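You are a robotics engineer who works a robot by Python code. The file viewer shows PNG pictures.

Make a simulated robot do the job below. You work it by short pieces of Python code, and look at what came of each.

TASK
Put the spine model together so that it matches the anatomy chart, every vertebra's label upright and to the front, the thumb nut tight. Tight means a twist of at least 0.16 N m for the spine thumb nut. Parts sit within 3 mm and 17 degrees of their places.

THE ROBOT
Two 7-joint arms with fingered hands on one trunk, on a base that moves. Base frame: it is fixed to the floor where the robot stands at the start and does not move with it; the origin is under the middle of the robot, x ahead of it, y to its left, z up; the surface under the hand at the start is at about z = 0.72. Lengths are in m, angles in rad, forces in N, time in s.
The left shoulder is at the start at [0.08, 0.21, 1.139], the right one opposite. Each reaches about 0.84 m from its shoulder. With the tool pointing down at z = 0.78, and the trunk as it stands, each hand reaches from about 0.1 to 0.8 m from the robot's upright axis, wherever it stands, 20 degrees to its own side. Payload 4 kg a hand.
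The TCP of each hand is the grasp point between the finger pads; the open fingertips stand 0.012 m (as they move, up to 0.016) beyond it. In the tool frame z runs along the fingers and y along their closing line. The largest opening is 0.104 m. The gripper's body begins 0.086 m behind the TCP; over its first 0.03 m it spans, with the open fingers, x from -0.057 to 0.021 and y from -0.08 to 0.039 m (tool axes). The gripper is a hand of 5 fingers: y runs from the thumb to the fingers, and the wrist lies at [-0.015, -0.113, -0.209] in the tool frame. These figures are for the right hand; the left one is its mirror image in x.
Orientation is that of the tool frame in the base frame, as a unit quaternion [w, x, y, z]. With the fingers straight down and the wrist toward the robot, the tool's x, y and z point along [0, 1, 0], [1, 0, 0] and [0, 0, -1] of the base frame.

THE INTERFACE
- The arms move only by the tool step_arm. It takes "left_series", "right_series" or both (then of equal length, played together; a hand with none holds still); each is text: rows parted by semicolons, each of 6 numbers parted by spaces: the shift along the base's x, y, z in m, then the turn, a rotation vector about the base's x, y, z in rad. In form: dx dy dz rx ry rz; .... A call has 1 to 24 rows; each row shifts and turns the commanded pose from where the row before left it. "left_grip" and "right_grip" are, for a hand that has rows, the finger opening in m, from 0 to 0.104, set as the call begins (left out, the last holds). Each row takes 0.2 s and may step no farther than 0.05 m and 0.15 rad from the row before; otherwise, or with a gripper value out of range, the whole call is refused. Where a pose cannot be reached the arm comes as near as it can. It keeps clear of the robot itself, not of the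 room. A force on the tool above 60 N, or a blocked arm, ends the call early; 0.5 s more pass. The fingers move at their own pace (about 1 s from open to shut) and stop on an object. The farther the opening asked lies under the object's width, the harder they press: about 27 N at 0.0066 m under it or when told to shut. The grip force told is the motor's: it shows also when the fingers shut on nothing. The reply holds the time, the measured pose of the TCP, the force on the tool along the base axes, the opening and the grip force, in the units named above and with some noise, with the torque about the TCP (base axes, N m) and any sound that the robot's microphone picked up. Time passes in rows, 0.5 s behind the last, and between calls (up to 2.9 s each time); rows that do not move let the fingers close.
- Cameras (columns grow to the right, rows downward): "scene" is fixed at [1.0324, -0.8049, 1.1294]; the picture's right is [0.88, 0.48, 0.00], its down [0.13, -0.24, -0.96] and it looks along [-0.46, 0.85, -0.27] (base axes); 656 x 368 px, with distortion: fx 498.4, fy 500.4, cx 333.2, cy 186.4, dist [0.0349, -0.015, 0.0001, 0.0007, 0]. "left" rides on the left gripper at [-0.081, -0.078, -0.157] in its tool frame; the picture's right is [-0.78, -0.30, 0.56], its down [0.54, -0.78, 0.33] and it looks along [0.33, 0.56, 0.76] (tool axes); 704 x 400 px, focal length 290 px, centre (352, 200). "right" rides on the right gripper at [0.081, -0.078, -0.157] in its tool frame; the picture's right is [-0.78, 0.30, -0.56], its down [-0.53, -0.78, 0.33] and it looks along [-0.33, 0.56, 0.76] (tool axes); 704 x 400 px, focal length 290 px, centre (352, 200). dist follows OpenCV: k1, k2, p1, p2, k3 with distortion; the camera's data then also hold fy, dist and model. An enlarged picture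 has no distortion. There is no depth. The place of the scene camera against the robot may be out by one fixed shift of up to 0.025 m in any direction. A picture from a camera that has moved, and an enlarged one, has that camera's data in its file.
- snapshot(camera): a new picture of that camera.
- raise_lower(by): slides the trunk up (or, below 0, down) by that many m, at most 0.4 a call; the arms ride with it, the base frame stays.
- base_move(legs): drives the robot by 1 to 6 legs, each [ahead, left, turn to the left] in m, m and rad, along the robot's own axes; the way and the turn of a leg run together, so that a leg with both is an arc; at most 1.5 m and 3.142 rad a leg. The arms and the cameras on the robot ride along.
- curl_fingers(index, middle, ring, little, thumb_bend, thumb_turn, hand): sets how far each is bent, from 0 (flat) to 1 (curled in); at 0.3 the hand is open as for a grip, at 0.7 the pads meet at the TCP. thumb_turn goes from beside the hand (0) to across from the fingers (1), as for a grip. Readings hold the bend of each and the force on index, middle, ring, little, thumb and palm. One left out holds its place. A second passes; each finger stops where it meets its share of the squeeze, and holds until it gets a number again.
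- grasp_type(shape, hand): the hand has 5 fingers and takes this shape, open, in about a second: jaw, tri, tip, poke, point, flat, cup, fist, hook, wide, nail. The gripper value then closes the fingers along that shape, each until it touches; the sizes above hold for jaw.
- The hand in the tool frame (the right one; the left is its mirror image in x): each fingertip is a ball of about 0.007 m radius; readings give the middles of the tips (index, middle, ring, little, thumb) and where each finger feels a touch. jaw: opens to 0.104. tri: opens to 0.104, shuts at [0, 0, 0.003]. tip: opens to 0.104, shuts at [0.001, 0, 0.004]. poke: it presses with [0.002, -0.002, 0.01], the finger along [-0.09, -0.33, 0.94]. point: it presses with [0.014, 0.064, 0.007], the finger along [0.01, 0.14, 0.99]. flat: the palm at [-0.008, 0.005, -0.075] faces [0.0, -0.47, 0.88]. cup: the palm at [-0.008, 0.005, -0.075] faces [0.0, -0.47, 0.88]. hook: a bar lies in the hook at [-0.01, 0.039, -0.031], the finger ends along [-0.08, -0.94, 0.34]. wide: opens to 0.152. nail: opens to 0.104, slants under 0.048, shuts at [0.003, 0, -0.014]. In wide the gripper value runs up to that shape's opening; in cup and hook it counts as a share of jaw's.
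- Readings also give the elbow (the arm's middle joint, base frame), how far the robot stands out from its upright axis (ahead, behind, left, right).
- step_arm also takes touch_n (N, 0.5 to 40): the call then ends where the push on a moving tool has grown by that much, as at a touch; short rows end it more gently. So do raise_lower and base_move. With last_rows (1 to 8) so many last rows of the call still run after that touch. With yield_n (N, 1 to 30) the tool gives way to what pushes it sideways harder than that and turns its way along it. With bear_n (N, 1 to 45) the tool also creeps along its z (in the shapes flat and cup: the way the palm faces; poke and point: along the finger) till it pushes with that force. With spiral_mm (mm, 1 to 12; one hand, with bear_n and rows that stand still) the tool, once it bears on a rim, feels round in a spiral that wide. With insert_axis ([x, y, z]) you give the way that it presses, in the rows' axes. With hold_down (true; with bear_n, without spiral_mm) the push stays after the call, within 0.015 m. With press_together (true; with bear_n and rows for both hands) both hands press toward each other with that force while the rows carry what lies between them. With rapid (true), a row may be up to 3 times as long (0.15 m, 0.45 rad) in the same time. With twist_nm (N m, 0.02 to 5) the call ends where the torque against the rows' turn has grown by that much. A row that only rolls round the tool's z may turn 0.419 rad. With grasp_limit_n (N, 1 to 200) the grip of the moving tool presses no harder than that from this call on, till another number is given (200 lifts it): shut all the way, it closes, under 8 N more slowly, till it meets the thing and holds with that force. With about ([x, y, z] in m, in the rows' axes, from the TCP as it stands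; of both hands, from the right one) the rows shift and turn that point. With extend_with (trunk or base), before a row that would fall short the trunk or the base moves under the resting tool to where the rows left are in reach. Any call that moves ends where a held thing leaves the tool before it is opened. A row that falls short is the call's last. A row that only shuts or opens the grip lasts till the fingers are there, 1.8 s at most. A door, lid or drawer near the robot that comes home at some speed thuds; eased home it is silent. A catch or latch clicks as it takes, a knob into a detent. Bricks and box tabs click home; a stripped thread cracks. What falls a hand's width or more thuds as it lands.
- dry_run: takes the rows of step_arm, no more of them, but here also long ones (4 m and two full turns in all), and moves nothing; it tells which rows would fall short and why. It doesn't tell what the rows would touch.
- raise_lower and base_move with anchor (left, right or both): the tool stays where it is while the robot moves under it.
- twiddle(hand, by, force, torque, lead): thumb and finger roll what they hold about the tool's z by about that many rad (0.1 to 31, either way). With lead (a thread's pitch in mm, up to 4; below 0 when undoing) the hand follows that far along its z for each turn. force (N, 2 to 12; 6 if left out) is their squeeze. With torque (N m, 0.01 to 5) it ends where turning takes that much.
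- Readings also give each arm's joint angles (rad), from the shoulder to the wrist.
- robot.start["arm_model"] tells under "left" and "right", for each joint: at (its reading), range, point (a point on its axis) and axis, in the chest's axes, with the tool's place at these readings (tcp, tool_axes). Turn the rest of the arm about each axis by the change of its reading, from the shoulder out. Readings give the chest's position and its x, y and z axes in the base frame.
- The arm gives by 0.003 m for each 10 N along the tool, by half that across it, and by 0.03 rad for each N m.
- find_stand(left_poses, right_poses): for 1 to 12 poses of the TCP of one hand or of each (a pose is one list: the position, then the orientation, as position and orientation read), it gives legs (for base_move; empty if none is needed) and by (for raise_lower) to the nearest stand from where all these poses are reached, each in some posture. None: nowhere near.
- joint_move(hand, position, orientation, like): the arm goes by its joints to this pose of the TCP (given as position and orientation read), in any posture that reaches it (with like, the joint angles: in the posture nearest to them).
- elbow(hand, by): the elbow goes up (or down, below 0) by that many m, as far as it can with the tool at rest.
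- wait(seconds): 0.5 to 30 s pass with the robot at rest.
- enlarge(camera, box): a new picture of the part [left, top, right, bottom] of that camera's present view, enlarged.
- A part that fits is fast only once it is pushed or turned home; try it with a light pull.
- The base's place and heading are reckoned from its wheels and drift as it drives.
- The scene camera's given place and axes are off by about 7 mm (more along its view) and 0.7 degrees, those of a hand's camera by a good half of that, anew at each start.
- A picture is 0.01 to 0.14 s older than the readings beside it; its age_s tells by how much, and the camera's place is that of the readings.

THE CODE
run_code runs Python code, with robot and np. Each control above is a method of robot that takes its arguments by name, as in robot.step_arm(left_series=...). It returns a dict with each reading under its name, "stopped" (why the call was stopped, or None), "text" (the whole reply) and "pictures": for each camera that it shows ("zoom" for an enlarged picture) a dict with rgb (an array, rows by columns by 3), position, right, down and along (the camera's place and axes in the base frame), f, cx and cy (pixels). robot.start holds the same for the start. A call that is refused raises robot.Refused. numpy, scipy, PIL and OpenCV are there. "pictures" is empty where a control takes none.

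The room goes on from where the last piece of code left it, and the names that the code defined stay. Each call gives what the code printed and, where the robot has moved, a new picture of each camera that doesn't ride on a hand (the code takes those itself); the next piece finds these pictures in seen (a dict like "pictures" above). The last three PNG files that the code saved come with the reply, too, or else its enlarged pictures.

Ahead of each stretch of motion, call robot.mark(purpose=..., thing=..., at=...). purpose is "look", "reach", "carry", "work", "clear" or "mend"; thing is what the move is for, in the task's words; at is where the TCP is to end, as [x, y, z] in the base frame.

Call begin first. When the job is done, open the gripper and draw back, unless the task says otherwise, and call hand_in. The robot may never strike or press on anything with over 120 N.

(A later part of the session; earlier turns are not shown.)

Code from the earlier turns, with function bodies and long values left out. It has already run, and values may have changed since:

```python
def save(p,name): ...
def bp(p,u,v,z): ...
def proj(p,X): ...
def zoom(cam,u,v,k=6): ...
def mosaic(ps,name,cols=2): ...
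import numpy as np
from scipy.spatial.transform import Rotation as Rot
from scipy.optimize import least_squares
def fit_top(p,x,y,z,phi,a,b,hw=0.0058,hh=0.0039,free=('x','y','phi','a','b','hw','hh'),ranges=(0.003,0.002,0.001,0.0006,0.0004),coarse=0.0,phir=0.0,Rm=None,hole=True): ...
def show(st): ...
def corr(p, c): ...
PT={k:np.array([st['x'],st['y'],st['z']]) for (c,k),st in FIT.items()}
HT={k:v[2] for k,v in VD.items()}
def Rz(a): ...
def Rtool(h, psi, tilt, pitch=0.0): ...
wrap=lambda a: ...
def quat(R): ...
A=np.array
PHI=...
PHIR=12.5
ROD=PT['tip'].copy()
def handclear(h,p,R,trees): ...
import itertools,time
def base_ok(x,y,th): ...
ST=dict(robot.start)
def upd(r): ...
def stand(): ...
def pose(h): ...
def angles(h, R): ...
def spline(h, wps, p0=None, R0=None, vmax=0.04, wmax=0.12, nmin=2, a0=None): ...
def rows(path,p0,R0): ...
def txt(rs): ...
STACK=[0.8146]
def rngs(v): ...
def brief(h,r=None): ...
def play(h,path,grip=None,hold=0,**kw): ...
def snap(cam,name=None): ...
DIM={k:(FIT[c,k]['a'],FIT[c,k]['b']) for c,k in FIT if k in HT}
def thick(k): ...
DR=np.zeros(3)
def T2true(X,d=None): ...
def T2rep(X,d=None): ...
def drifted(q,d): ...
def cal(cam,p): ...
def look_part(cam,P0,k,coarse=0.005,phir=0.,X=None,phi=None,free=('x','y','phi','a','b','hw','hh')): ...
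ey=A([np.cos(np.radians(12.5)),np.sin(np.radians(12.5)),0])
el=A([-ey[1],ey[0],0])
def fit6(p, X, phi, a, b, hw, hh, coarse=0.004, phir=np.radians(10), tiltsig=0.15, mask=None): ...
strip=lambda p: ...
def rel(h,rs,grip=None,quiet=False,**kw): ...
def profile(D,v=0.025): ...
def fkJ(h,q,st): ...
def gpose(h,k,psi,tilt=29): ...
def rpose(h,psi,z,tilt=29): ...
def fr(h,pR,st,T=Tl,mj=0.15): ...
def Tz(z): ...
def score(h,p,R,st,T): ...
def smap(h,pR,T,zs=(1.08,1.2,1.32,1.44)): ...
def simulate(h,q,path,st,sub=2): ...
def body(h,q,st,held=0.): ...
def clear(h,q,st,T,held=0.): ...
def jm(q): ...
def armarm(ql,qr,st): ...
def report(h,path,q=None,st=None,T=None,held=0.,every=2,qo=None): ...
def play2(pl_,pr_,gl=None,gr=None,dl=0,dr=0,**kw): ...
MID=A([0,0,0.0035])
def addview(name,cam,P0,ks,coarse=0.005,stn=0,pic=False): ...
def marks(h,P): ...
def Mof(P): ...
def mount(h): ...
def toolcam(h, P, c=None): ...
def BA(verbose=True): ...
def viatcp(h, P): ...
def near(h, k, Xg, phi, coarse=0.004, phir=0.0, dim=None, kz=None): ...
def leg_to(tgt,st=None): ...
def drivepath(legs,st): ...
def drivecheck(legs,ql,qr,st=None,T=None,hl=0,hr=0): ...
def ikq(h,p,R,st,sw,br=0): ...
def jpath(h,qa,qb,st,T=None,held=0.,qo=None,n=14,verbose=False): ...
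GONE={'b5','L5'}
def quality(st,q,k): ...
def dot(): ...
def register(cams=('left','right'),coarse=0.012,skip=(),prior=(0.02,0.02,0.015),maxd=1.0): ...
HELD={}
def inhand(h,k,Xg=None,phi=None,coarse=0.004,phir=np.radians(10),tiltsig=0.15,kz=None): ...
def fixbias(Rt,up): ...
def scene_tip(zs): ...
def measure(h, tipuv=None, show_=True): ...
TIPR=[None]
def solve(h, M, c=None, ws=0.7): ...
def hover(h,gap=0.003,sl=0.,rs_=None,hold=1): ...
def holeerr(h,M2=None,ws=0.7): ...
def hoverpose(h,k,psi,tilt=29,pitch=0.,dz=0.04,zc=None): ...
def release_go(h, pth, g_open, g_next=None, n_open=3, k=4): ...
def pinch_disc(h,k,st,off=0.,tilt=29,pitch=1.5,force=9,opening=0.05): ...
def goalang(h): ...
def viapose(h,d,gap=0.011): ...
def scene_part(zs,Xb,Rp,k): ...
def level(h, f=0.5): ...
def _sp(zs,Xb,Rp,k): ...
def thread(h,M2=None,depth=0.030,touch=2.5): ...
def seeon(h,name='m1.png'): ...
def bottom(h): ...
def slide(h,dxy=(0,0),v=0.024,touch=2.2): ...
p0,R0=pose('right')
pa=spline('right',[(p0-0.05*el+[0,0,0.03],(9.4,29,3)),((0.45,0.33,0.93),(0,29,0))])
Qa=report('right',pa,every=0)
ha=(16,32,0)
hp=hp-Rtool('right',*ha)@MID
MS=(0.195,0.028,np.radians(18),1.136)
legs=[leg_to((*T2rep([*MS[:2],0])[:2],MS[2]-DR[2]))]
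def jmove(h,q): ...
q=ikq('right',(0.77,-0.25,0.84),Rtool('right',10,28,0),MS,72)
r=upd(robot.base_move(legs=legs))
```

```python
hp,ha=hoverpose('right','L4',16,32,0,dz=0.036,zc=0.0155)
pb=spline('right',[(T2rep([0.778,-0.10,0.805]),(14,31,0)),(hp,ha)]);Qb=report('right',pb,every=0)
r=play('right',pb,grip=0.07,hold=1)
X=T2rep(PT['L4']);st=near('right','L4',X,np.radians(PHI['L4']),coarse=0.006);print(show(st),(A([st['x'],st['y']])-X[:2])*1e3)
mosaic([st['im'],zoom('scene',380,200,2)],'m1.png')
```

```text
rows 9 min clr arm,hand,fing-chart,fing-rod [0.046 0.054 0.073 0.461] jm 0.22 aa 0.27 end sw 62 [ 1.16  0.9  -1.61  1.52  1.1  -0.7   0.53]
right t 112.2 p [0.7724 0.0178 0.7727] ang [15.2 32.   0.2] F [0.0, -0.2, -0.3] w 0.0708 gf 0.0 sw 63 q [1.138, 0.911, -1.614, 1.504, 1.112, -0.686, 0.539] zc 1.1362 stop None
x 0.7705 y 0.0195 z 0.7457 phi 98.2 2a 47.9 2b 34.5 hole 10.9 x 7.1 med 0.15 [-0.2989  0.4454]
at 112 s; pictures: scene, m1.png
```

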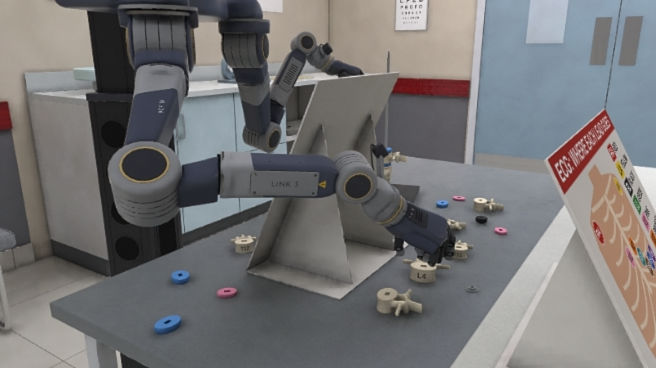

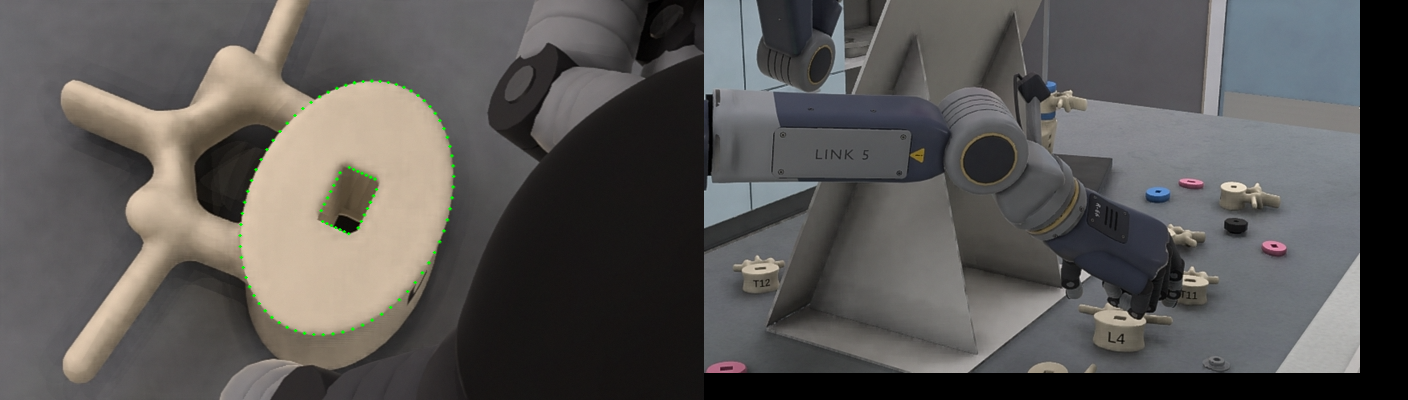

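```python
def pinch_vert(h,k,st,psi_off,tilt,zc,force=14,pitch=0.):
    p0,R0=pose(h);a0=angles(h,R0);ph=np.degrees(st['phi'])+90+psi_off;psi=ph+180*np.round((a0[0]-ph)/180)
    R=Rtool(h,psi,tilt,pitch);tg=A([st['x'],st['y'],0.7196+zc])-R@(MID+[0,-0.001,0]);an=A([psi,tilt,pitch])
    r=rel(h,rows([(p0+(tg-p0)*[a,a,b],Rtool(h,*(a0+(an-a0)*a))) for a,b in ((.6,.2),(1,.55),(1,.85),(1,1))],p0,R0),quiet=True)
    p,_=pose(h);e=tg-p;print('err',e*1e3,'F',ST[h+'_ft_force'],ST[h+'_finger forces']);e=e*(np.linalg.norm(e)>0.0015)
    r=rel(h,[e]+[[0,0,0]]*5,grip=0.0,grasp_limit_n=force);print(ST[h+'_finger forces'],ST.get(h+'_touch'))
    s2=near(h,k,A([st['x'],st['y'],0.7196+HT[k]]),st['phi'],phir=np.radians(10),dim=(st['a'],st['b']));print(show(s2))
    p,R=pose(h);HELD[h]=dict(k=k,t=R.T@(A([s2['x'],s2['y'],s2['z']])-p),R=R.T@Rz(s2['phi']));DIM[k]=(s2['a'],s2['b']);GONE.add(k);print('in tool',HELD[h]['t']);return s2
def inhand_v(h):
    p,R=pose(h);H=HELD[h];Rp=R@H['R'];X=p+R@H['t'];P0=snap(h);q=viatcp(h,P0);uv=proj(q,X)[0];z=zoom(h,uv[0],uv[1],4);q=viatcp(h,z)
    # the camera in the part's own frame
    q['position']=Rp.T@(q['position']-X)
    for kk in ('right','down','along'): q[kk]=Rp.T@q[kk]
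    s=fit_top(q,0,0,0,0,*DIM[H['k']],hw=.0055,hh=.0036,coarse=0.003,phir=np.radians(5),ranges=(0.0012,0.0008,0.0006))
    print('moved in hand: %.2f %.2f mm, %.1f deg; size %.3f %.3f'%(s['x']*1e3,s['y']*1e3,np.degrees(s['phi']),s['a']/DIM[H['k']][0],s['b']/DIM[H['k']][1]))
    H['t']=H['t']+H['R']@[s['x'],s['y'],0];H['R']=H['R']@Rz(s['phi']);return s
s2=pinch_vert('right','L4',st,7,32,0.0155)
p0,R0=pose('right');S1=stand()
pb=spline('right',[(p0+[0,-0.005,0.04],angles('right',R0)),((0.77,-0.13,0.83),(10,31,0)),((0.745,-0.27,0.89),(2,30,0))]);Qb=report('right',pb,held=0.05,every=0)
LA=(-0.08,0.41,np.radians(-15),1.378);legs=[leg_to((*T2rep([*LA[:2],0])[:2],LA[2]-DR[2]))]
drivecheck(legs,ST['left_joint angles'],Qb[-1],st=(*S1[:3],1.378),hr=0.07)
Rg,ag=goalang('right');print(ag)
vp,va=viapose('right',-0.05*ey)
q=ikq('right',vp,Rtool('right',*va),LA,5);print(q.round(2),jpath('right',Qb[-1],q,LA,held=0.06,verbose=True))
mosaic([s2['im']],'m1.png',1)
```

```text
err [ 0.3997  1.912  -0.4318] F [-0.4, -0.6, 0.1] [0.0, 0.0, 0.0, 0.0, 0.0, 0.0]
right t 114.9 p [0.7726 0.0195 0.7372] ang [15.3 32.2 -0.3] F [-0.3, 1.3, -0.7] w 0.0417 gf 13.6 sw 62 q [1.129, 0.846, -1.641, 1.421, 1.114, -0.613, 0.456] zc 1.1362 stop None
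[11.2, 0.0, 0.0, 0.0, 11.3, 0.0] [[-0.0002, 0.021, 0.0034], None, None, None, [0.0002, -0.0261, 0.0029]]
x 0.7698 y 0.0186 z 0.7457 phi 96.5 2a 48.2 2b 34.3 hole 11.0 x 7.4 med 0.23
in tool [ 0.0044 -0.0029 -0.0073]
rows 11 min clr arm,hand,fing-chart,fing-rod [0.049 0.05  0.069 0.431] jm 0.08 aa 0.27 end sw 65 [ 1.78  1.13 -1.39  1.58  1.6  -1.07  0.09]
end [-0.08   0.414 -0.273  1.378] base ok True left [0.318 0.275 0.56  0.248] right [0.306 0.176 0.083 0.604]
[-69.315   32.2017  -0.2777]
[ 0.223 -0.134  1.132] [-31.  30.  -0.] [0.546 0.386 0.333 0.612]
[ 0.276 -0.125  1.137] [-30.  26.   1.] [0.537 0.336 0.287 0.583]
[ 0.33  -0.107  1.145] [-30.  24.   2.] [0.493 0.288 0.241 0.548]
[ 0.383 -0.081  1.154] [-32.  22.   2.] [0.449 0.244 0.198 0.51 ]
[ 0.432 -0.045  1.163] [-34.  21.   1.] [0.413 0.21  0.16  0.467]
[ 0.475 -0.001  1.172] [-37.  22.   1.] [0.384 0.185 0.127 0.419]
[0.511 0.049 1.178] [-41.  23.   1.] [0.361 0.169 0.102 0.369]
[0.536 0.106 1.182] [-45.  24.   1.] [0.346 0.16  0.087 0.314]
[0.552 0.166 1.183] [-49.  25.   1.] [0.336 0.155 0.078 0.257]
[0.556 0.228 1.181] [-53.  27.   2.] [0.304 0.154 0.082 0.197]
[0.549 0.29  1.176] [-58.  28.   2.] [0.26  0.168 0.114 0.136]
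[0.531 0.351 1.169] [-62.  29.   2.] [0.231 0.13  0.164 0.073]
[0.501 0.407 1.161] [-66.  30.   1.] [0.225 0.095 0.222 0.017]
[0.462 0.459 1.153] [-69.  32.  -0.] [ 0.245  0.094  0.282 -0.003]
[-0.95  0.92 -0.11  1.08 -0.73 -1.73  1.94] clr [ 0.225  0.094  0.078 -0.003] aa 0.13 dev 0.21 sink 0.000 len 0.80 dq 2.73
at 115 s; pictures: scene, m1.png
```

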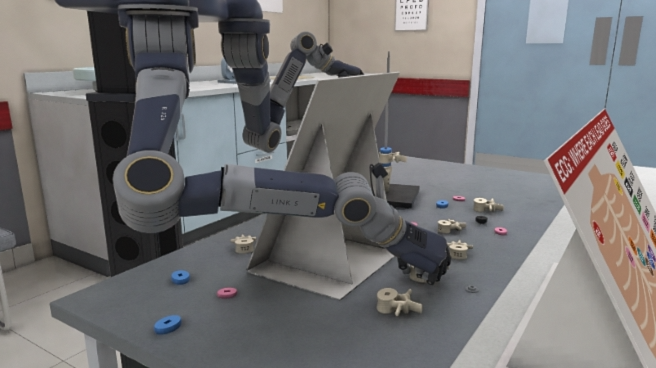

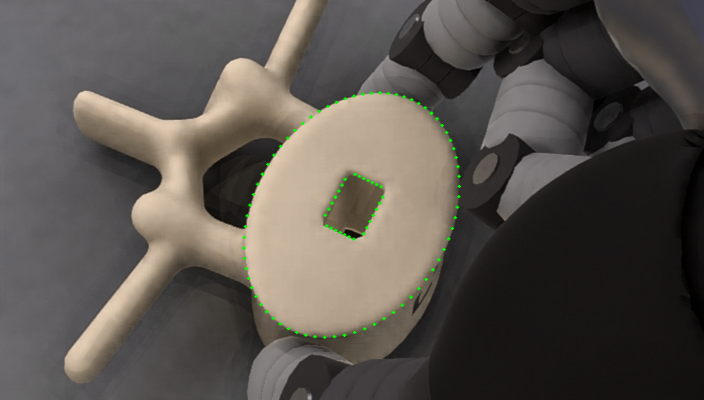

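```python
pb=spline('right',[(p0+[0,-0.005,0.04],angles('right',R0)),((0.772,-0.12,0.83),(10,31,0)),((0.765,-0.235,0.89),(0,31,0))]);Qb=report('right',pb,held=0.05,every=0)
drivecheck(legs,ST['left_joint angles'],Qb[-1],st=(*S1[:3],1.378),hr=0.07)
robot.mark(purpose='carry',thing='vertebra L4 onto the rod',at=[0.507,0.474,0.88])
r=play('right',pb);print(ST['right_finger forces'])
assert min(ST['right_finger forces'][0],ST['right_finger forces'][4])>2 and not r['stopped']
r=upd(robot.raise_lower(by=1.378-stand()[3]))
r=upd(robot.base_move(legs=legs));brief('right');print(stand(),r['stopped'],ST['right_finger forces'])
register(coarse=0.016)
s_=inhand_v('right');vp,va=viapose('right',-0.05*ey);p0,R0=pose('right')
p2=spline('right',[((0.39,0.12,1.15),(-50,31,0)),((0.425,0.33,1.155),(-63,32,0)),(vp,va)],vmax=0.045)
Q2=report('right',p2,held=0.03,every=3)
```

```text
rows 10 min clr arm,hand,fing-chart,fing-rod [0.049 0.05  0.07  0.431] jm 0.16 aa 0.27 end sw 66 [ 1.71  1.14 -1.42  1.62  1.52 -0.99  0.25]
end [-0.08   0.414 -0.273  1.378] base ok True left [0.318 0.275 0.56  0.248] right [0.278 0.149 0.05  0.572]
right t 117.3 p [ 0.7648 -0.2348  0.8892] ang [ 0.1 31.  -0. ] F [0.3, -0.2, -0.8] w 0.0413 gf 14.7 sw 68 q [1.698, 1.154, -1.44, 1.618, 1.532, -0.974, 0.26] zc 1.1356 stop None
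[12.5, 0.1, 0.1, 0.0, 12.5, 0.0]
right t 124.2 p [ 0.2514 -0.1215  1.1332] ang [-33.6  31.    0.1] F [-0.2, 0.6, -0.6] w 0.0417 gf 13.8 sw 68 q [1.698, 1.164, -1.447, 1.62, 1.541, -0.969, 0.26] zc 1.3771 stop None
(-0.0781, 0.4088, -0.284, 1.3771) None [12.4, 0.0, 0.1, 0.0, 12.6, 0.1]
left L3 d [ 1.  -8.5] dphi 1.1; left b4 d [ 1.3 -8.5] dphi -0.2; left p4 d [ 1.5 -8.6] dphi 0.1; right L3 d [ 2. -9.] dphi -0.3; right L1 d [ 1.8 -6.4] dphi -0.7; right T12 d [ 0.5 -5.5] dphi 0.4; right T11 d [ 1.6 14.9] dphi -0.4; right T9 d [ 2.2 -5.9] dphi 0.1; right b4 d [ 2.2 -8.5] dphi -1.0; 
drift [-0.003   0.0097  0.0154] res mm [-1.1 -0.3 -0.7 -0.6 -0.9 -0.6 -0.1 -0.7  0.5  0.8  0.3  1.3  0.7 23.3  0.9  0.9  0.2 -0.6]
moved in hand: 0.36 -0.36 mm, -0.1 deg; size 1.002 0.997
 0 [ 0.264 -0.107  1.135] [-35.  31.   0.] sw   68 clr [0.537 0.35  0.324 0.601] jm 0.19 (1) err 0.000 aa 0.27
 3 [ 0.334 -0.009  1.143] [-41.  31.   0.] sw   68 clr [0.51  0.297 0.27  0.485] jm 0.43 (1) err 0.000 aa 0.27
 6 [0.386 0.107 1.15 ] [-49.  31.   0.] sw   64 clr [0.462 0.263 0.233 0.358] jm 0.70 (6) err 0.000 aa 0.27
 9 [0.409 0.234 1.154] [-57.  32.  -0.] sw   62 clr [0.372 0.255 0.224 0.232] jm 0.31 (6) err 0.000 aa 0.25
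12 [0.433 0.36  1.155] [-65.  32.  -0.] sw   65 clr [0.282 0.156 0.253 0.11 ] jm 0.13 (6) err 0.000 aa 0.16
15 [0.463 0.452 1.153] [-69.  32.  -0.] sw   71 clr [0.242 0.096 0.297 0.028] jm 0.19 (6) err 0.000 aa 0.14
rows 16 min clr arm,hand,fing-chart,fing-rod [0.242 0.096 0.223 0.028] jm 0.13 aa 0.14 end sw 71 [-0.49  1.3  -1.33  1.08  0.39 -1.82  2.5 ]
at 124 s; pictures: scene, dot.png
```

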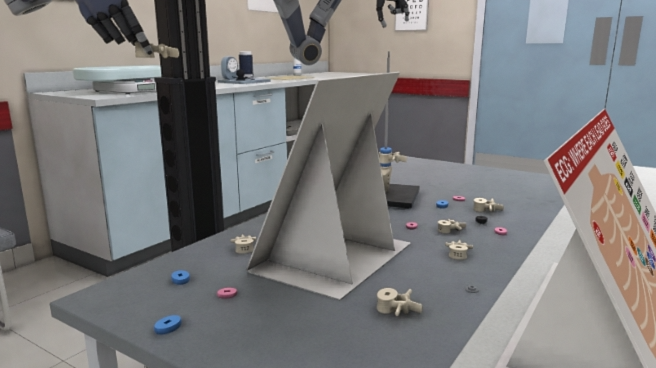

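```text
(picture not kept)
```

```python
r=play('right',p2,hold=1)
s_=inhand_v('right');M=measure('right')
```

```text
right t 128.7 p [0.4605 0.4525 1.1515] ang [-69.3  32.3  -0.5] F [-0.9, -0.4, -1.4] w 0.0392 gf 14.1 sw 64 q [-0.496, 1.243, -1.241, 1.094, 0.283, -1.838, 2.447] zc 1.3771 stop None
moved in hand: -0.21 0.05 mm, 2.0 deg; size 0.996 0.985
scene: bottom over tip 10.1 mm, right of tip -50.28 mm, slope 2.25 deg, tip moved -0.3 px | by hand: 9.1, -51.80
tip predicted at [168. 129.] in the crop
at 129 s; pictures: scene, m1.png
```

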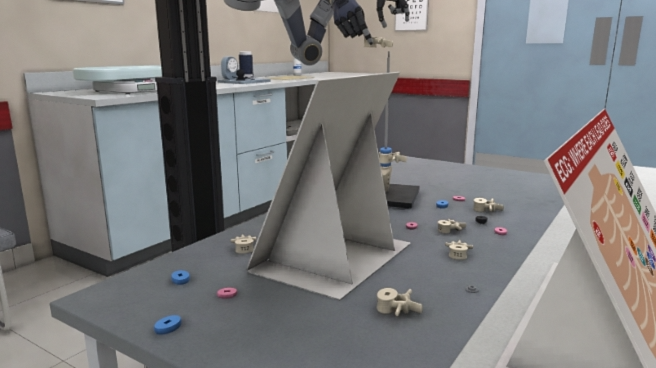

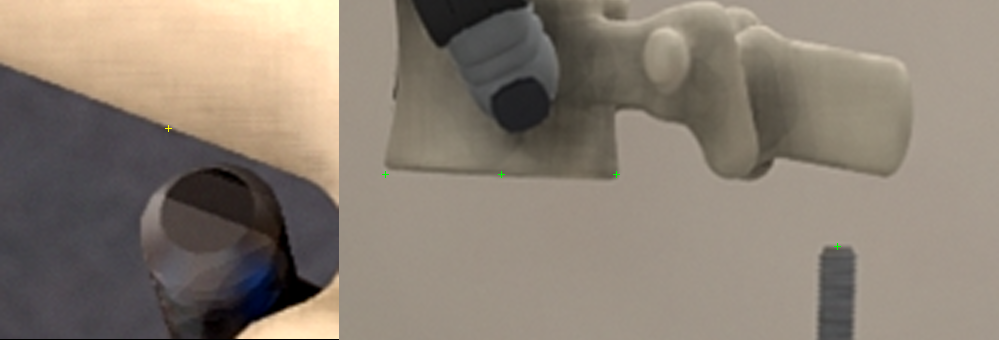

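```python
def solve(h,M,c=None,ws=0.7):
    H=HELD[h];R=M['R'];Rp=R@H['R'];rs_=Rz(-DR[2])@M['rs'];ax=np.cross([0,0,1.],rs_);cur=np.degrees(np.arcsin(Rp[:,2]@rs_))
    Rp=Rot.from_rotvec(ax*np.radians(M['sl']-cur)).as_matrix()@Rp;H['R']=R.T@Rp;M['Xb']=M['Xt']-Rp[:,2]*thick(H['k'])
    ztip=M['Xb'][2]-M['dz']
    if c is not None: Xt=bp(M['q'],*(M['xy0']+A(c)/3.),ztip)
    else: Xt=A([*TIPR[0][:2],ztip])
    e=(M['Xb']-Xt)@rs_-M['ds'];print('tip',Xt,'vs expected',((Xt-T2rep(ROD))*1e3).round(1),'scene disagrees by %.2f mm'%(e*1e3))
    TIPR[0]=Xt+ws*e*rs_;return TIPR[0]
solve('right',M,(208,210));hover('right')
s_=inhand_v('right');M2=measure('right',show_=False);print('by reading',holeerr('right')*1e3);mosaic([M2['ims']],'m1.png',1)
```

```text
tip [0.5079 0.4659 1.1238] vs expected [-3.5  1.3 -1. ] scene disagrees by 0.24 mm
turn deg [ 1.  -2.  -2.1]
right t 130.0 p [0.5111 0.462  1.1446] ang [-71.3  34.2  -0.2] F [0.1, 0.3, -1.2] w 0.0389 gf 14.3 sw 65 q [-0.593, 1.283, -1.208, 0.812, 0.258, -1.67, 2.436] zc 1.3771 stop None
err mm [ 1.9 -1.6  0.2] deg [-0.1  0.3  0.1]
moved in hand: 0.21 -0.04 mm, -1.3 deg; size 0.988 0.992
scene: bottom over tip 2.8 mm, right of tip -0.20 mm, slope 0.00 deg, tip moved 0.4 px | by hand: 2.2, -1.40
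tip predicted at [170. 129.] in the crop
by reading [ 1.9726 -1.6358  3.2125]
at 130 s; pictures: scene, m1.png
```

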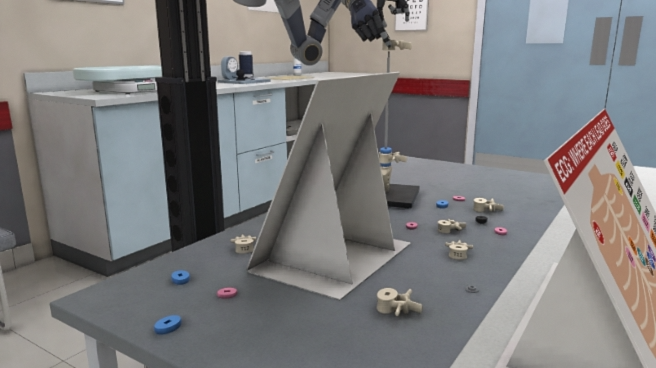

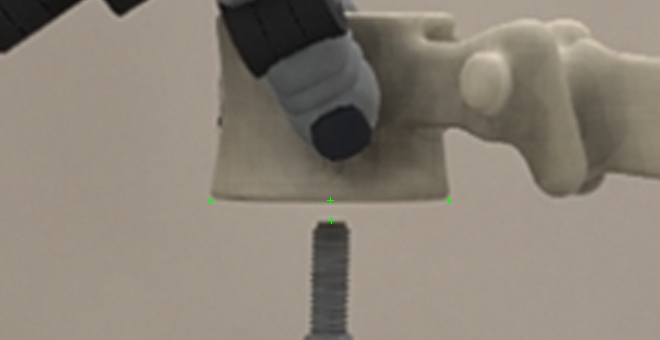

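```python
def pnp(h,skip=(),maxd=0.8,verbose=True):
    P0=snap(h);q0=cal(h,P0);ob=[]
    for k in PHI:
        if k in GONE or k in skip or np.linalg.norm(PT[k]-q0['position'])>maxd: continue
        st=look_part(h,P0,k,0.005,free=('x','y','phi','a','b'))
        if st is None: continue
        if quality(st,cal(h,st['p']),k)>0.9 and abs(st['a']/DIM[k][0]-1)<0.04 and abs(st['b']/DIM[k][1]-1)<0.045 and st['med']<0.3:
            p=st['p'];ob.append((k,A([(st['uv'][0]-p['cx'])/p['f'],(st['uv'][1]-p['cy'])/p['f']])))
    if len(ob)<3: print('pnp: too few',[o[0] for o in ob]);return None
    X=A([PT[k] for k,_ in ob]);xy=A([o[1] for o in ob])
    def res(c):
        q=corr(q0,c);D=X-q['position'];w=D@q['along']
        return np.r_[((np.stack([D@q['right']/w,D@q['down']/w],1)-xy)*w[:,None]/0.0002).ravel(),c[:3]/0.004,c[3:]/0.003]
    s=least_squares(res,np.zeros(6),loss='soft_l1',x_scale=0.001);q=corr(q0,s.x);cov=np.linalg.inv(s.jac.T@s.jac)
    t=toolcam(h,P0);Mt=np.stack([t['right'],t['down'],t['along']],1);Mw=np.stack([q['right'],q['down'],q['along']],1)
    Rw=Mw@Mt.T;pw=q['position']-Rw@t['position']
    if verbose: print('pnp',[o[0] for o in ob],'rms %.2f'%(np.sqrt((s.fun[:-6]**2).mean())*.2),'sd',(np.sqrt(np.diag(cov))*1e3).round(1),'tcp - reading mm',((T2rep(pw)-pose(h)[0])*1e3).round(1),'deg',np.degrees(Rot.from_matrix(Rz(-DR[2])@Rw@pose(h)[1].T).as_rotvec()).round(2))
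    return pw,Rw,ob
pw,Rw,ob=pnp('right');H=HELD['right'];Xb=pw+Rw@H['t']-(Rw@H['R'])[:,2]*HT['L4'];e=Xb-ROD;print('hole - rod by pnp',e*1e3,'rs',e@M2['rs']*1e3,'lat',e@el*1e3)
P0=snap('right');p,R=pose('right');print('picture pose - reading',(P0['position']-p-R@mount('right')[0])*1e3);save(P0,'m1.png')
```

```text
pnp ['L3', 'T11', 'p3', 'p4'] rms 0.06 sd [2.5 2.2 1.5 1.6 2.  0.5] tcp - reading mm [0.5 0.4 0.8] deg [-0.06 -0.01  0.03]
hole - rod by pnp [-0.8882  0.158   2.9466] rs -0.7616974067278194 lat 0.3464915258723386
picture pose - reading [ 0.1373  0.2109 -0.5561]
at 130 s; pictures: m1.png
```

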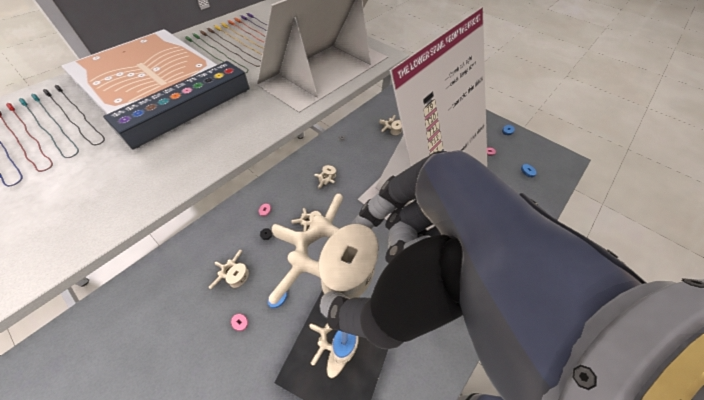

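```python
def thread(h,M2,depth=0.030,touch=2.5,lat=0.):
    rs_=Rz(-DR[2])@M2['rs'];e=0.8*M2['ds']*rs_+lat*el;gap=M2['dz'];TIPR[0]=TIPR[0]+(holeerr(h)-e)*[1,1,0]
    print('correct mm',(-e[:2]*1e3).round(2))
    n=int(np.ceil((gap+depth)/0.0035));rs=[[-e[0],-e[1],-0.001]]+[[0,0,-(gap+depth-0.001)/n]]*n
    r=rel(h,rs,touch_n=touch);e=holeerr(h);print('hole - tip mm',(e*1e3).round(2),ST[h+'_finger forces']);return r
r=thread('right',M2,0.032)
seeon('right')
```

```text
correct mm [0.15 0.06]
right t 132.6 p [0.5111 0.4625 1.11  ] ang [-71.3  34.1  -0.3] F [0.0, -0.3, -0.2] w 0.039 gf 13.5 sw 64 q [-0.613, 1.229, -1.215, 0.763, 0.229, -1.609, 2.471] zc 1.3771 stop None
hole - tip mm [ -0.14   0.41 -31.39] [12.6, 0.0, 0.0, 0.0, 12.8, 0.1]
at 133 s; pictures: scene, m1.png
```

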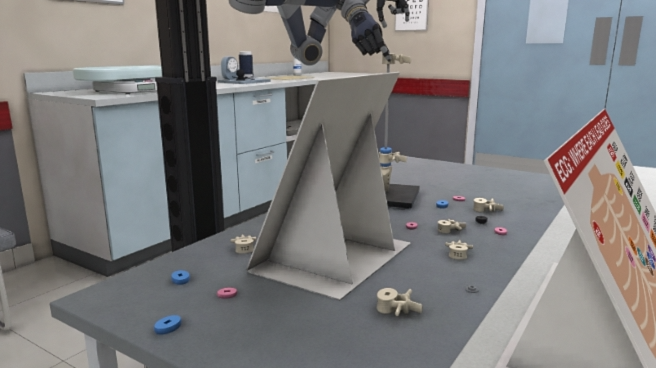

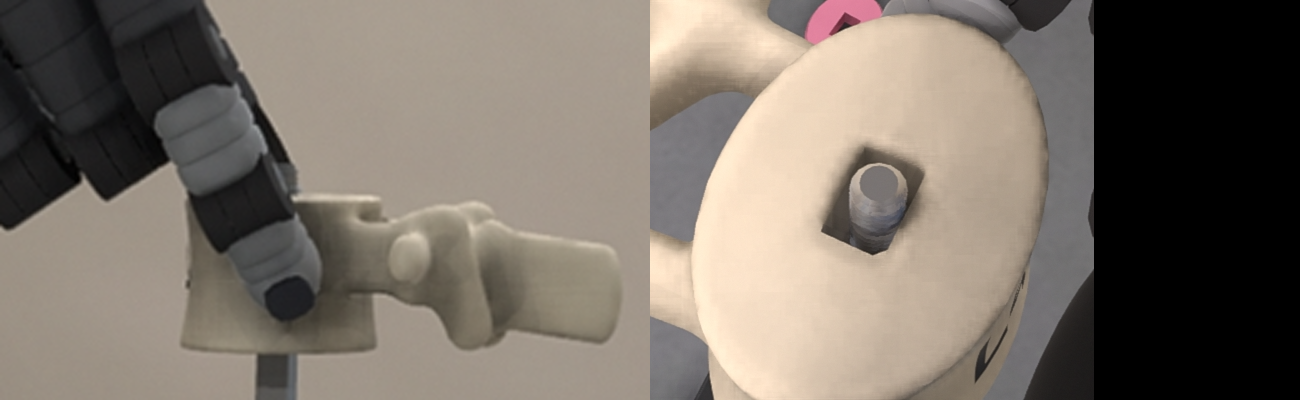

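```python
g=bottom('right')-STACK[0];print(g)
r=upd(robot.raise_lower(by=-(g-0.009)));brief('right');print(ST['right_finger forces'])
r=slide('right')
mosaic([zoom('scene',388,143,6),zoom('right',335,245,3)],'m1.png')
STACK[0]=0.862+HT['L4']
p0,R0=pose('right');hp,ha=hoverpose('right','b1',-115,29,1.5)
pth=spline('right',[(p0-0.045*ey+[0,0,0.015],angles('right',R0)),((0.41,0.33,0.885),(-76,31,0)),((0.385,0.05,0.85),(-95,29,0)),((0.378,-0.13,0.80),(-111,29,1)),(hp,ha)],vmax=0.045)
Q=report('right',pth,every=4)
```

```text
0.23039137852487357
right t 135.9 p [0.5104 0.4627 0.8888] ang [-71.3  34.2  -0.2] F [-0.4, 1.7, -1.4] w 0.0389 gf 14.5 sw 65 q [-0.609, 1.236, -1.237, 0.761, 0.251, -1.606, 2.48] zc 1.1568 stop None
[12.6, 0.0, 0.0, 0.0, 13.1, 0.0]
F [-0.4, 1.7, -1.4] gap 0.009196053566488116
right t 137.5 p [0.5096 0.4627 0.879 ] ang [-71.3  34.2  -0.2] F [1.1, 0.6, -0.4] w 0.0389 gf 14.4 sw 65 q [-0.614, 1.222, -1.237, 0.75, 0.243, -1.592, 2.489] zc 1.1567 stop stopped in row 5 (right hand): the force on the tool changed by as much as was asked; the commanded pose now lies on the row's line, as far along as the tool got
bottom 0.8614, stack 0.8620 [12.9, 0.0, 0.1, 0.0, 12.9, 0.1]
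 0 [0.491 0.461 0.887] [-71.  34.  -0.] sw   65 clr [0.149 0.04  0.233 0.001] jm 0.33 (6) err 0.000 aa 0.16
 4 [0.41  0.327 0.885] [-76.  31.  -0.] sw   63 clr [0.205 0.12  0.16  0.127] jm 0.04 (6) err 0.000 aa 0.17
 8 [0.391 0.152 0.866] [-87.  29.  -0.] sw   68 clr [0.234 0.162 0.128 0.274] jm 0.12 (6) err 0.000 aa 0.27
12 [ 0.382 -0.023  0.833] [-101.   29.    0.] sw   76 clr [0.218 0.153 0.112 0.424] jm 0.38 (6) err 0.000 aa 0.27
16 [ 0.372 -0.183  0.78 ] [-115.   29.    1.] sw   80 clr [0.173 0.128 0.096 0.575] jm 0.55 (7) err 0.000 aa 0.27
17 [ 0.37  -0.201  0.773] [-116.   29.    2.] sw   80 clr [0.166 0.131 0.104 0.593] jm 0.57 (7) err 0.000 aa 0.27
rows 18 min clr arm,hand,fing-chart,fing-rod [0.149 0.04  0.09  0.001] jm 0.04 aa 0.14 end sw 80 [ 0.9   1.12 -1.67  1.11  0.38 -1.28  2.44]
at 137 s; pictures: scene, m1.png
```

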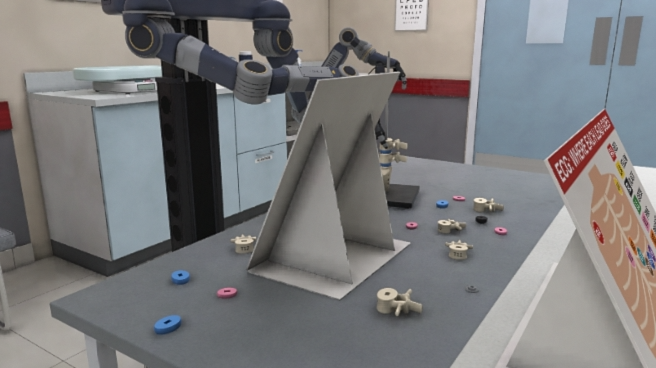

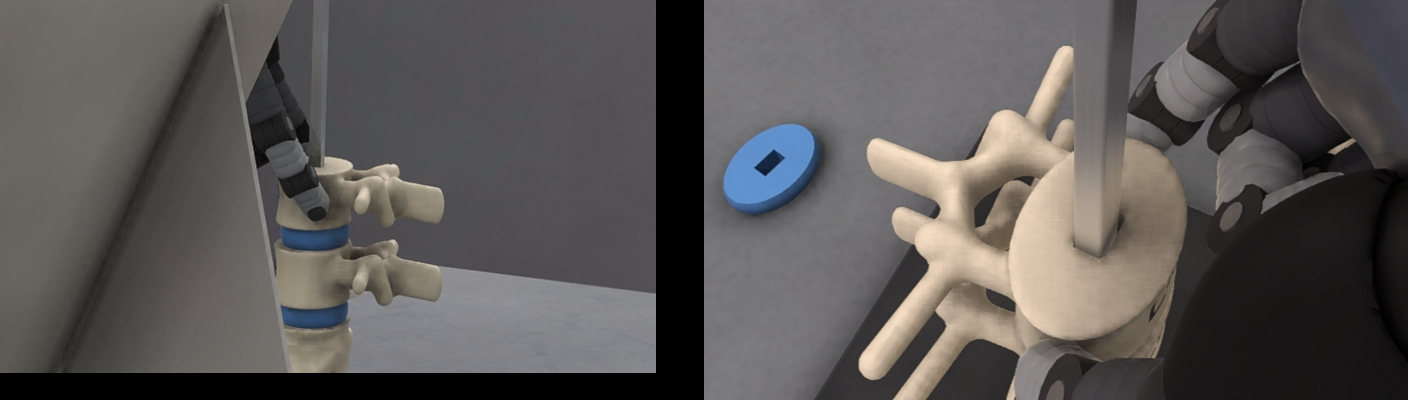

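```python
pth=spline('right',[(p0-0.045*ey+[0,0,0.005],angles('right',R0)),((0.425,0.33,0.86),(-74,30,0)),((0.40,0.05,0.83),(-93,29,0)),((0.38,-0.13,0.795),(-111,29,1)),(hp,ha)],vmax=0.045)
Q=report('right',pth,every=0)
robot.mark(purpose='reach',thing='thick (blue) disc, third (after letting go of L4)',at=[float(x) for x in hp-[0,0,0.04]])
r=release_go('right',pth,0.06)
X=T2rep(PT['b1']);st=near('right','b1',X,np.radians(PHI['b1']),coarse=0.009);print(show(st),(A([st['x'],st['y']])-X[:2])*1e3)
def okfit(h,k,st): return quality(st,viatcp(h,st['p']),k)>0.75 and abs(st['a']/DIM[k][0]-1)<0.04 and abs(st['b']/DIM[k][1]-1)<0.05
assert okfit('right','b1',st)
f=pinch_disc('right','b1',st,off=3,pitch=1.0,force=6)
mosaic([f['im'],zoom('scene',180,274,6)],'m1.png')
```

```text
rows 18 min clr arm,hand,fing-chart,fing-rod [0.149 0.041 0.088 0.   ] jm 0.14 aa 0.15 end sw 74 [ 0.91  1.06 -1.57  1.11  0.3  -1.3   2.38]
right t 143.5 p [ 0.3714 -0.2001  0.7726] ang [-116.1   29.2    1.7] F [1.0, 0.4, -0.5] w 0.0604 gf 0.0 sw 64 q [0.89, 0.974, -1.424, 1.105, 0.188, -1.323, 2.299] zc 1.1555 stop None
x 0.3700 y -0.1982 z 0.7297 phi 57.5 2a 41.5 2b 30.2 hole 10.9 x 6.9 med 0.12 [-1.3411  3.4681]
target [ 0.3685 -0.1974  0.7315] -119.51619856595472
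right t 146.8 p [ 0.3674 -0.1981  0.7326] ang [-119.4   29.     0.7] F [1.1, 0.6, 0.4] w 0.0497 gf 0.1 sw 63 q [0.82, 0.916, -1.417, 0.979, 0.124, -1.288, 2.388] zc 1.1554 stop stopped in row 6 (right hand): the force on the tool changed by as much as was asked; the commanded pose now lies on the row's line, as far along as the tool got
[0.0, 0.1, 0.0, 0.0, 0.1, 0.0]
right t 149.2 p [ 0.3671 -0.1972  0.7333] ang [-119.4   29.     0.7] F [0.3, 0.9, 1.1] w 0.0291 gf 2.8 sw 63 q [0.819, 0.916, -1.417, 0.979, 0.124, -1.288, 2.389] zc 1.1555 stop None
[3.6, 0.0, 0.0, 0.0, 3.1, 0.0] [[-0.0012, 0.0158, 0.0051], None, None, None, [-0.0005, -0.0171, 0.0025]]
top [ 0.3695 -0.1966  0.7304] phi 55.6 tilt x -0.2 y 0.7 med 0.15 n 158
in tool [ 0.0002 -0.0017  0.0034]
at 149 s; pictures: scene, m1.png
```

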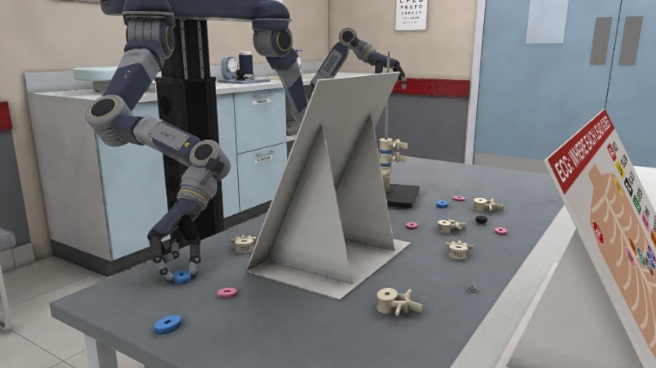

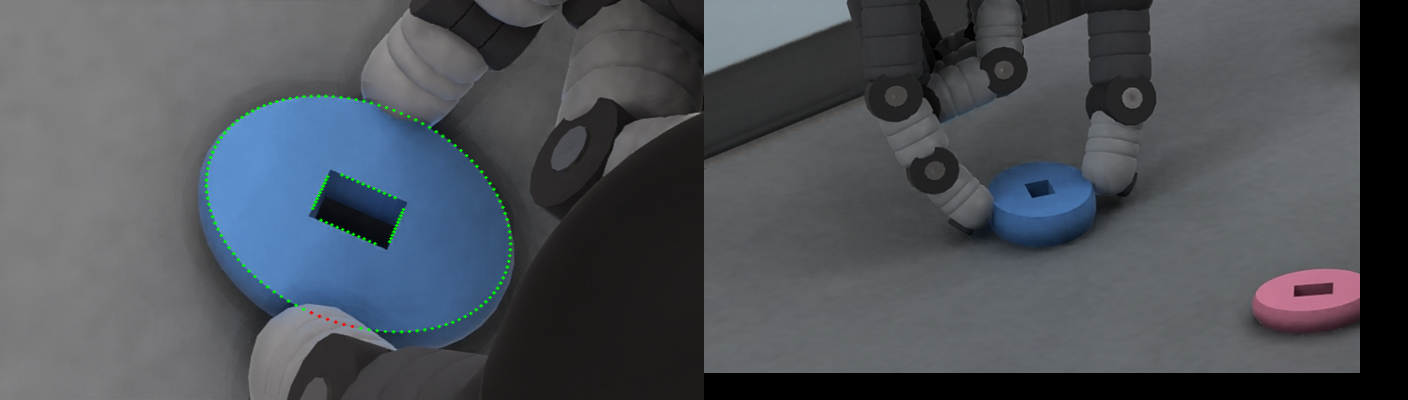

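```python
robot.mark(purpose='carry',thing='thick (blue) disc, third, onto the rod',at=[0.507,0.474,0.902])
r=upd(robot.raise_lower(by=0.19));brief('right');print(ST['right_finger forces'])
assert min(ST['right_finger forces'][0],ST['right_finger forces'][4])>1
f=inhand('right','b1');level('right')
vp,va=viapose('right',-0.022*ey-0.028*el);print(vp,va);p0,R0=pose('right')
pth=spline('right',[((0.41,0.0,1.02),(-75,29,1)),((0.46,0.25,1.115),(-20,29,1)),(vp,va)],vmax=0.048,wmax=0.14)
Q=report('right',pth,held=0.025,every=0)
r=play('right',pth,hold=1);print(ST['right_finger forces'])
f=inhand('right','b1');level('right');M=measure('right')
```

```text
right t 152.1 p [ 0.3686 -0.1982  0.9223] ang [-119.4   29.     0.7] F [-0.2, 0.4, -0.5] w 0.0291 gf 3.0 sw 63 q [0.819, 0.915, -1.415, 0.977, 0.122, -1.286, 2.388] zc 1.3454 stop None
[2.9, 0.1, 0.0, 0.0, 2.9, 0.1]
top [ 0.3703 -0.1977  0.9183] phi 58.6 tilt x -1.8 y 0.1 med 0.24 n 159
in tool [-0.0009 -0.0012  0.0041]
[0.4971 0.4318 1.1498] [13.6568 28.6586  1.5138]
rows 19 min clr arm,hand,fing-chart,fing-rod [0.267 0.079 0.15  0.026] jm 0.65 aa 0.27 end sw 72 [ 0.03  1.38 -1.32  1.11  1.35 -0.93  0.68]
right t 157.1 p [0.4978 0.4315 1.1493] ang [13.3 28.5  1.6] F [-0.2, 1.0, -0.7] w 0.0294 gf 2.9 sw 72 q [0.031, 1.379, -1.319, 1.117, 1.328, -0.935, 0.693] zc 1.3457 stop None
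[2.5, 0.0, 0.0, 0.1, 2.5, 0.0]
top [0.4965 0.4327 1.1456] phi -168.6 tilt x 0.1 y 0.5 med 0.24 n 159
in tool [-0.0005 -0.0009  0.004 ]
scene: bottom over tip 12.5 mm, right of tip -25.03 mm, slope 0.50 deg, tip moved -0.2 px | by hand: 10.8, -25.57
tip predicted at [171. 129.] in the crop
at 157 s; pictures: scene, m1.png
```

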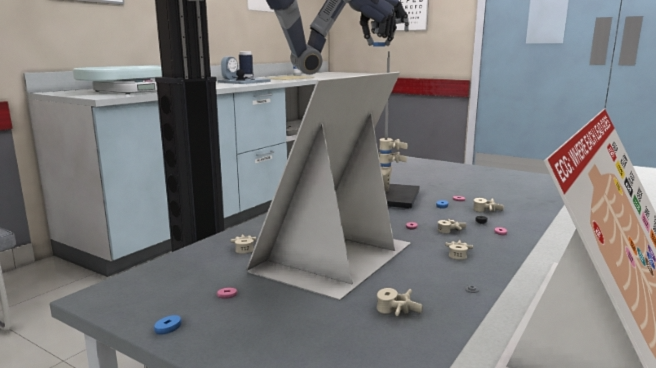

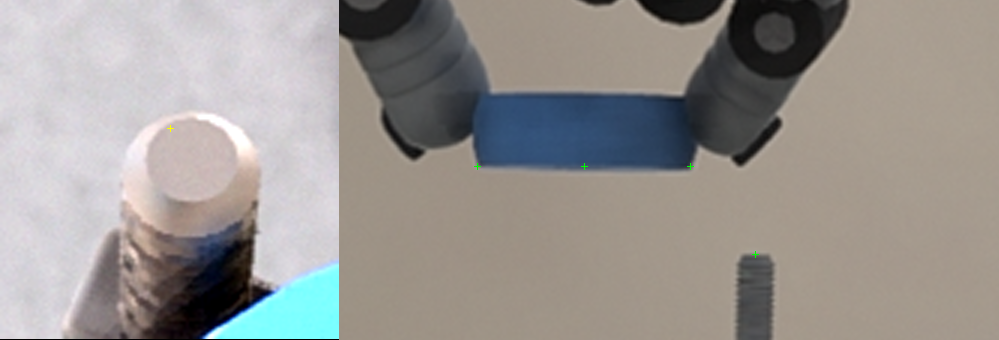

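```python
def hover(h,gap=0.003,hold=1,**kw):
    p0,R0=pose(h);H=HELD[h];k=H['k']
    ph=np.arctan2(*(R0@H['R'])[1::-1,0]);goal=np.radians(PHIR)-DR[2]
    if k not in HT and abs(wrap(ph-goal))>np.pi/2: goal+=np.pi
    R1=Rz(goal)@H['R'].T;tg=TIPR[0]+[0,0,gap+thick(k)]-R1@H['t'];rv=Rot.from_matrix(R1@R0.T).as_rotvec();D=np.linalg.norm((tg-p0)[:2])
    ab=((.15,0),(.45,.1),(.78,.35),(.96,.7),(1,1)) if D>0.045 else ((.3,.05),(.75,.35),(1,.8),(1,1))
    print('turn deg',np.degrees(rv).round(1))
    r=play(h,[(p0+(tg-p0)*[a,a,b],Rot.from_rotvec(rv*a).as_matrix()@R0) for a,b in ab],hold=hold,**kw)
    p,R=pose(h);print('err mm',((p-tg)*1e3).round(1),ST[h+'_finger forces'])
solve('right',M,(192,160));hover('right',grasp_limit_n=8)
M2=measure('right',show_=False)
if abs(M2['ds'])<0.002 and 0.001<M2['dz']<0.006 and abs(M2['sl'])<4:
    r=thread('right',M2,0.026);seeon('right')
else: mosaic([M2['ims']],'m1.png',1)
```

```text
tip [0.5114 0.4634 1.123 ] vs expected [-0.  -1.1 -1.8] scene disagrees by -0.17 mm
turn deg [ 0.1 -0.5  0.2]
right t 158.1 p [0.5116 0.4622 1.1396] ang [13.8 28.5  1.2] F [0.0, 0.1, -0.6] w 0.0295 gf 3.9 sw 71 q [-0.082, 1.372, -1.302, 0.988, 1.321, -0.902, 0.656] zc 1.3457 stop None
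err mm [-1.   0.  -0.2] [3.0, 0.0, 0.0, 0.1, 3.0, 0.1]
scene: bottom over tip 3.4 mm, right of tip -0.03 mm, slope 0.25 deg, tip moved 0.4 px | by hand: 1.1, -1.48
tip predicted at [168. 129.] in the crop
correct mm [0.02 0.01]
right t 160.5 p [0.5118 0.4632 1.1098] ang [13.8 28.6  1.1] F [0.6, -0.1, -1.0] w 0.0295 gf 4.0 sw 72 q [-0.084, 1.328, -1.339, 0.972, 1.316, -0.843, 0.642] zc 1.3456 stop None
hole - tip mm [  0.2    1.01 -26.97] [3.0, 0.0, 0.0, 0.0, 3.0, 0.0]
at 161 s; pictures: scene, m1.png
```

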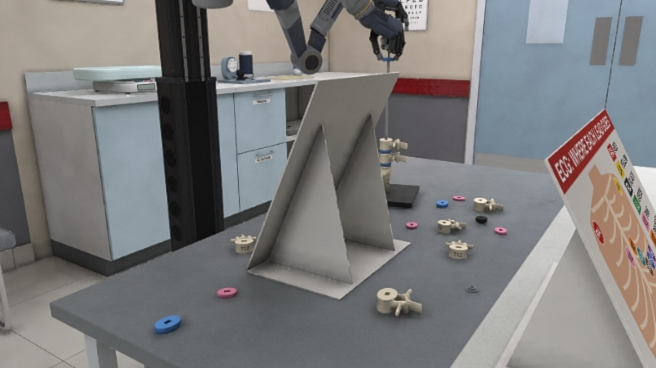

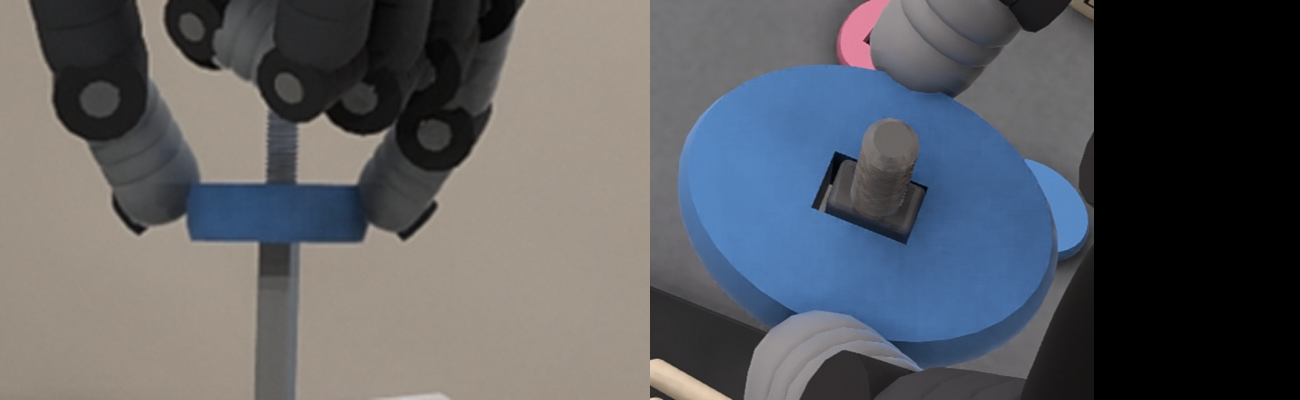

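```python
STACK[0]=0.8875
g=bottom('right')-STACK[0]
r=upd(robot.raise_lower(by=-(g-0.008)));brief('right');print(ST['right_finger forces'])
r=slide('right')
mosaic([zoom('scene',388,138,6),zoom('right',335,245,3)],'m1.png')
SWS=np.radians(np.arange(-30,111,10.))
XS=[(x,round(y,2),t) for x in (.06,.12,.18,.24) for y in np.arange(.05,.61,.05) for t in (-30,-15,0,15) if base_ok(x,y,np.radians(t))]
ZS3=(1.1,1.2,1.32);t0=time.time()
RT={}
def rodmap(h,psi):
    psi=float(np.round(psi/7.5)*7.5)
    if (h,psi) not in RT: RT[h,psi]=np.minimum(smap(h,rpose(h,psi,1.155),Tz(.9),(1.25,1.4)),smap(h,rpose(h,psi,0.98),Tz(.92),(1.1,1.25)))
    return RT[h,psi]
OPT={}
def addopt(k,h,psi,ztop,tilt=28):
    T=Tz(ztop);pR=gpose(h,k,psi,tilt);hc=handclear(h,*pR,T)
    if hc<0.025: return
    pr_=np.degrees(wrap(np.radians(psi-PHI[k]+12.5)))
    if k not in HT and abs(pr_)>110: pr_-=180*np.sign(pr_)
    m=np.minimum(smap(h,pR,T,ZS3),hc/0.045);OPT[k,h,round(psi)]=np.minimum(m,rodmap(h,pr_))
for k,h,ps,zt in (('L3','left',-80,.9),('L3','left',100,.9),('b4','left',-15,.92),('b4','left',-88,.92),('b3','right',-8,.96),('b3','right',-98,.96),('L1','left',-11,.97),('L1','right',170,.97),('p1','right',-52,1.0),('p1','right',38,1.0),('T12','left',42,1.0),('T12','right',-138,1.0),('p4','left',-2,1.02),('p4','left',-92,1.02),('T11','left',12,1.03),('T10','left',-46,1.06),('T9','left',73,1.08),('T9','right',-107,1.08)): addopt(k,h,ps,zt)
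OPT['L2','right',96]=rodmap('right',96);print(time.time()-t0)
```

```text
right t 163.5 p [0.511  0.463  0.9102] ang [13.8 28.6  1.1] F [0.6, 0.9, 0.9] w 0.0295 gf 3.5 sw 72 q [-0.086, 1.328, -1.335, 0.97, 1.314, -0.845, 0.641] zc 1.1446 stop None
[3.5, 0.0, 0.0, 0.1, 2.9, 0.1]
F [0.6, 0.9, 0.9] gap 0.008974948333706823
right t 165.2 p [0.5118 0.4642 0.9008] ang [13.8 28.6  1.1] F [0.4, -0.3, 1.0] w 0.0292 gf 4.2 sw 71 q [-0.091, 1.309, -1.335, 0.956, 1.307, -0.831, 0.627] zc 1.1446 stop stopped in row 6 (right hand): the force on the tool changed by as much as was asked; the commanded pose now lies on the row's line, as far along as the tool got
bottom 0.8871, stack 0.8875 [3.9, 0.0, 0.0, 0.1, 3.8, 0.0]
27.786352396011353
at 165 s; pictures: scene, m1.png
```

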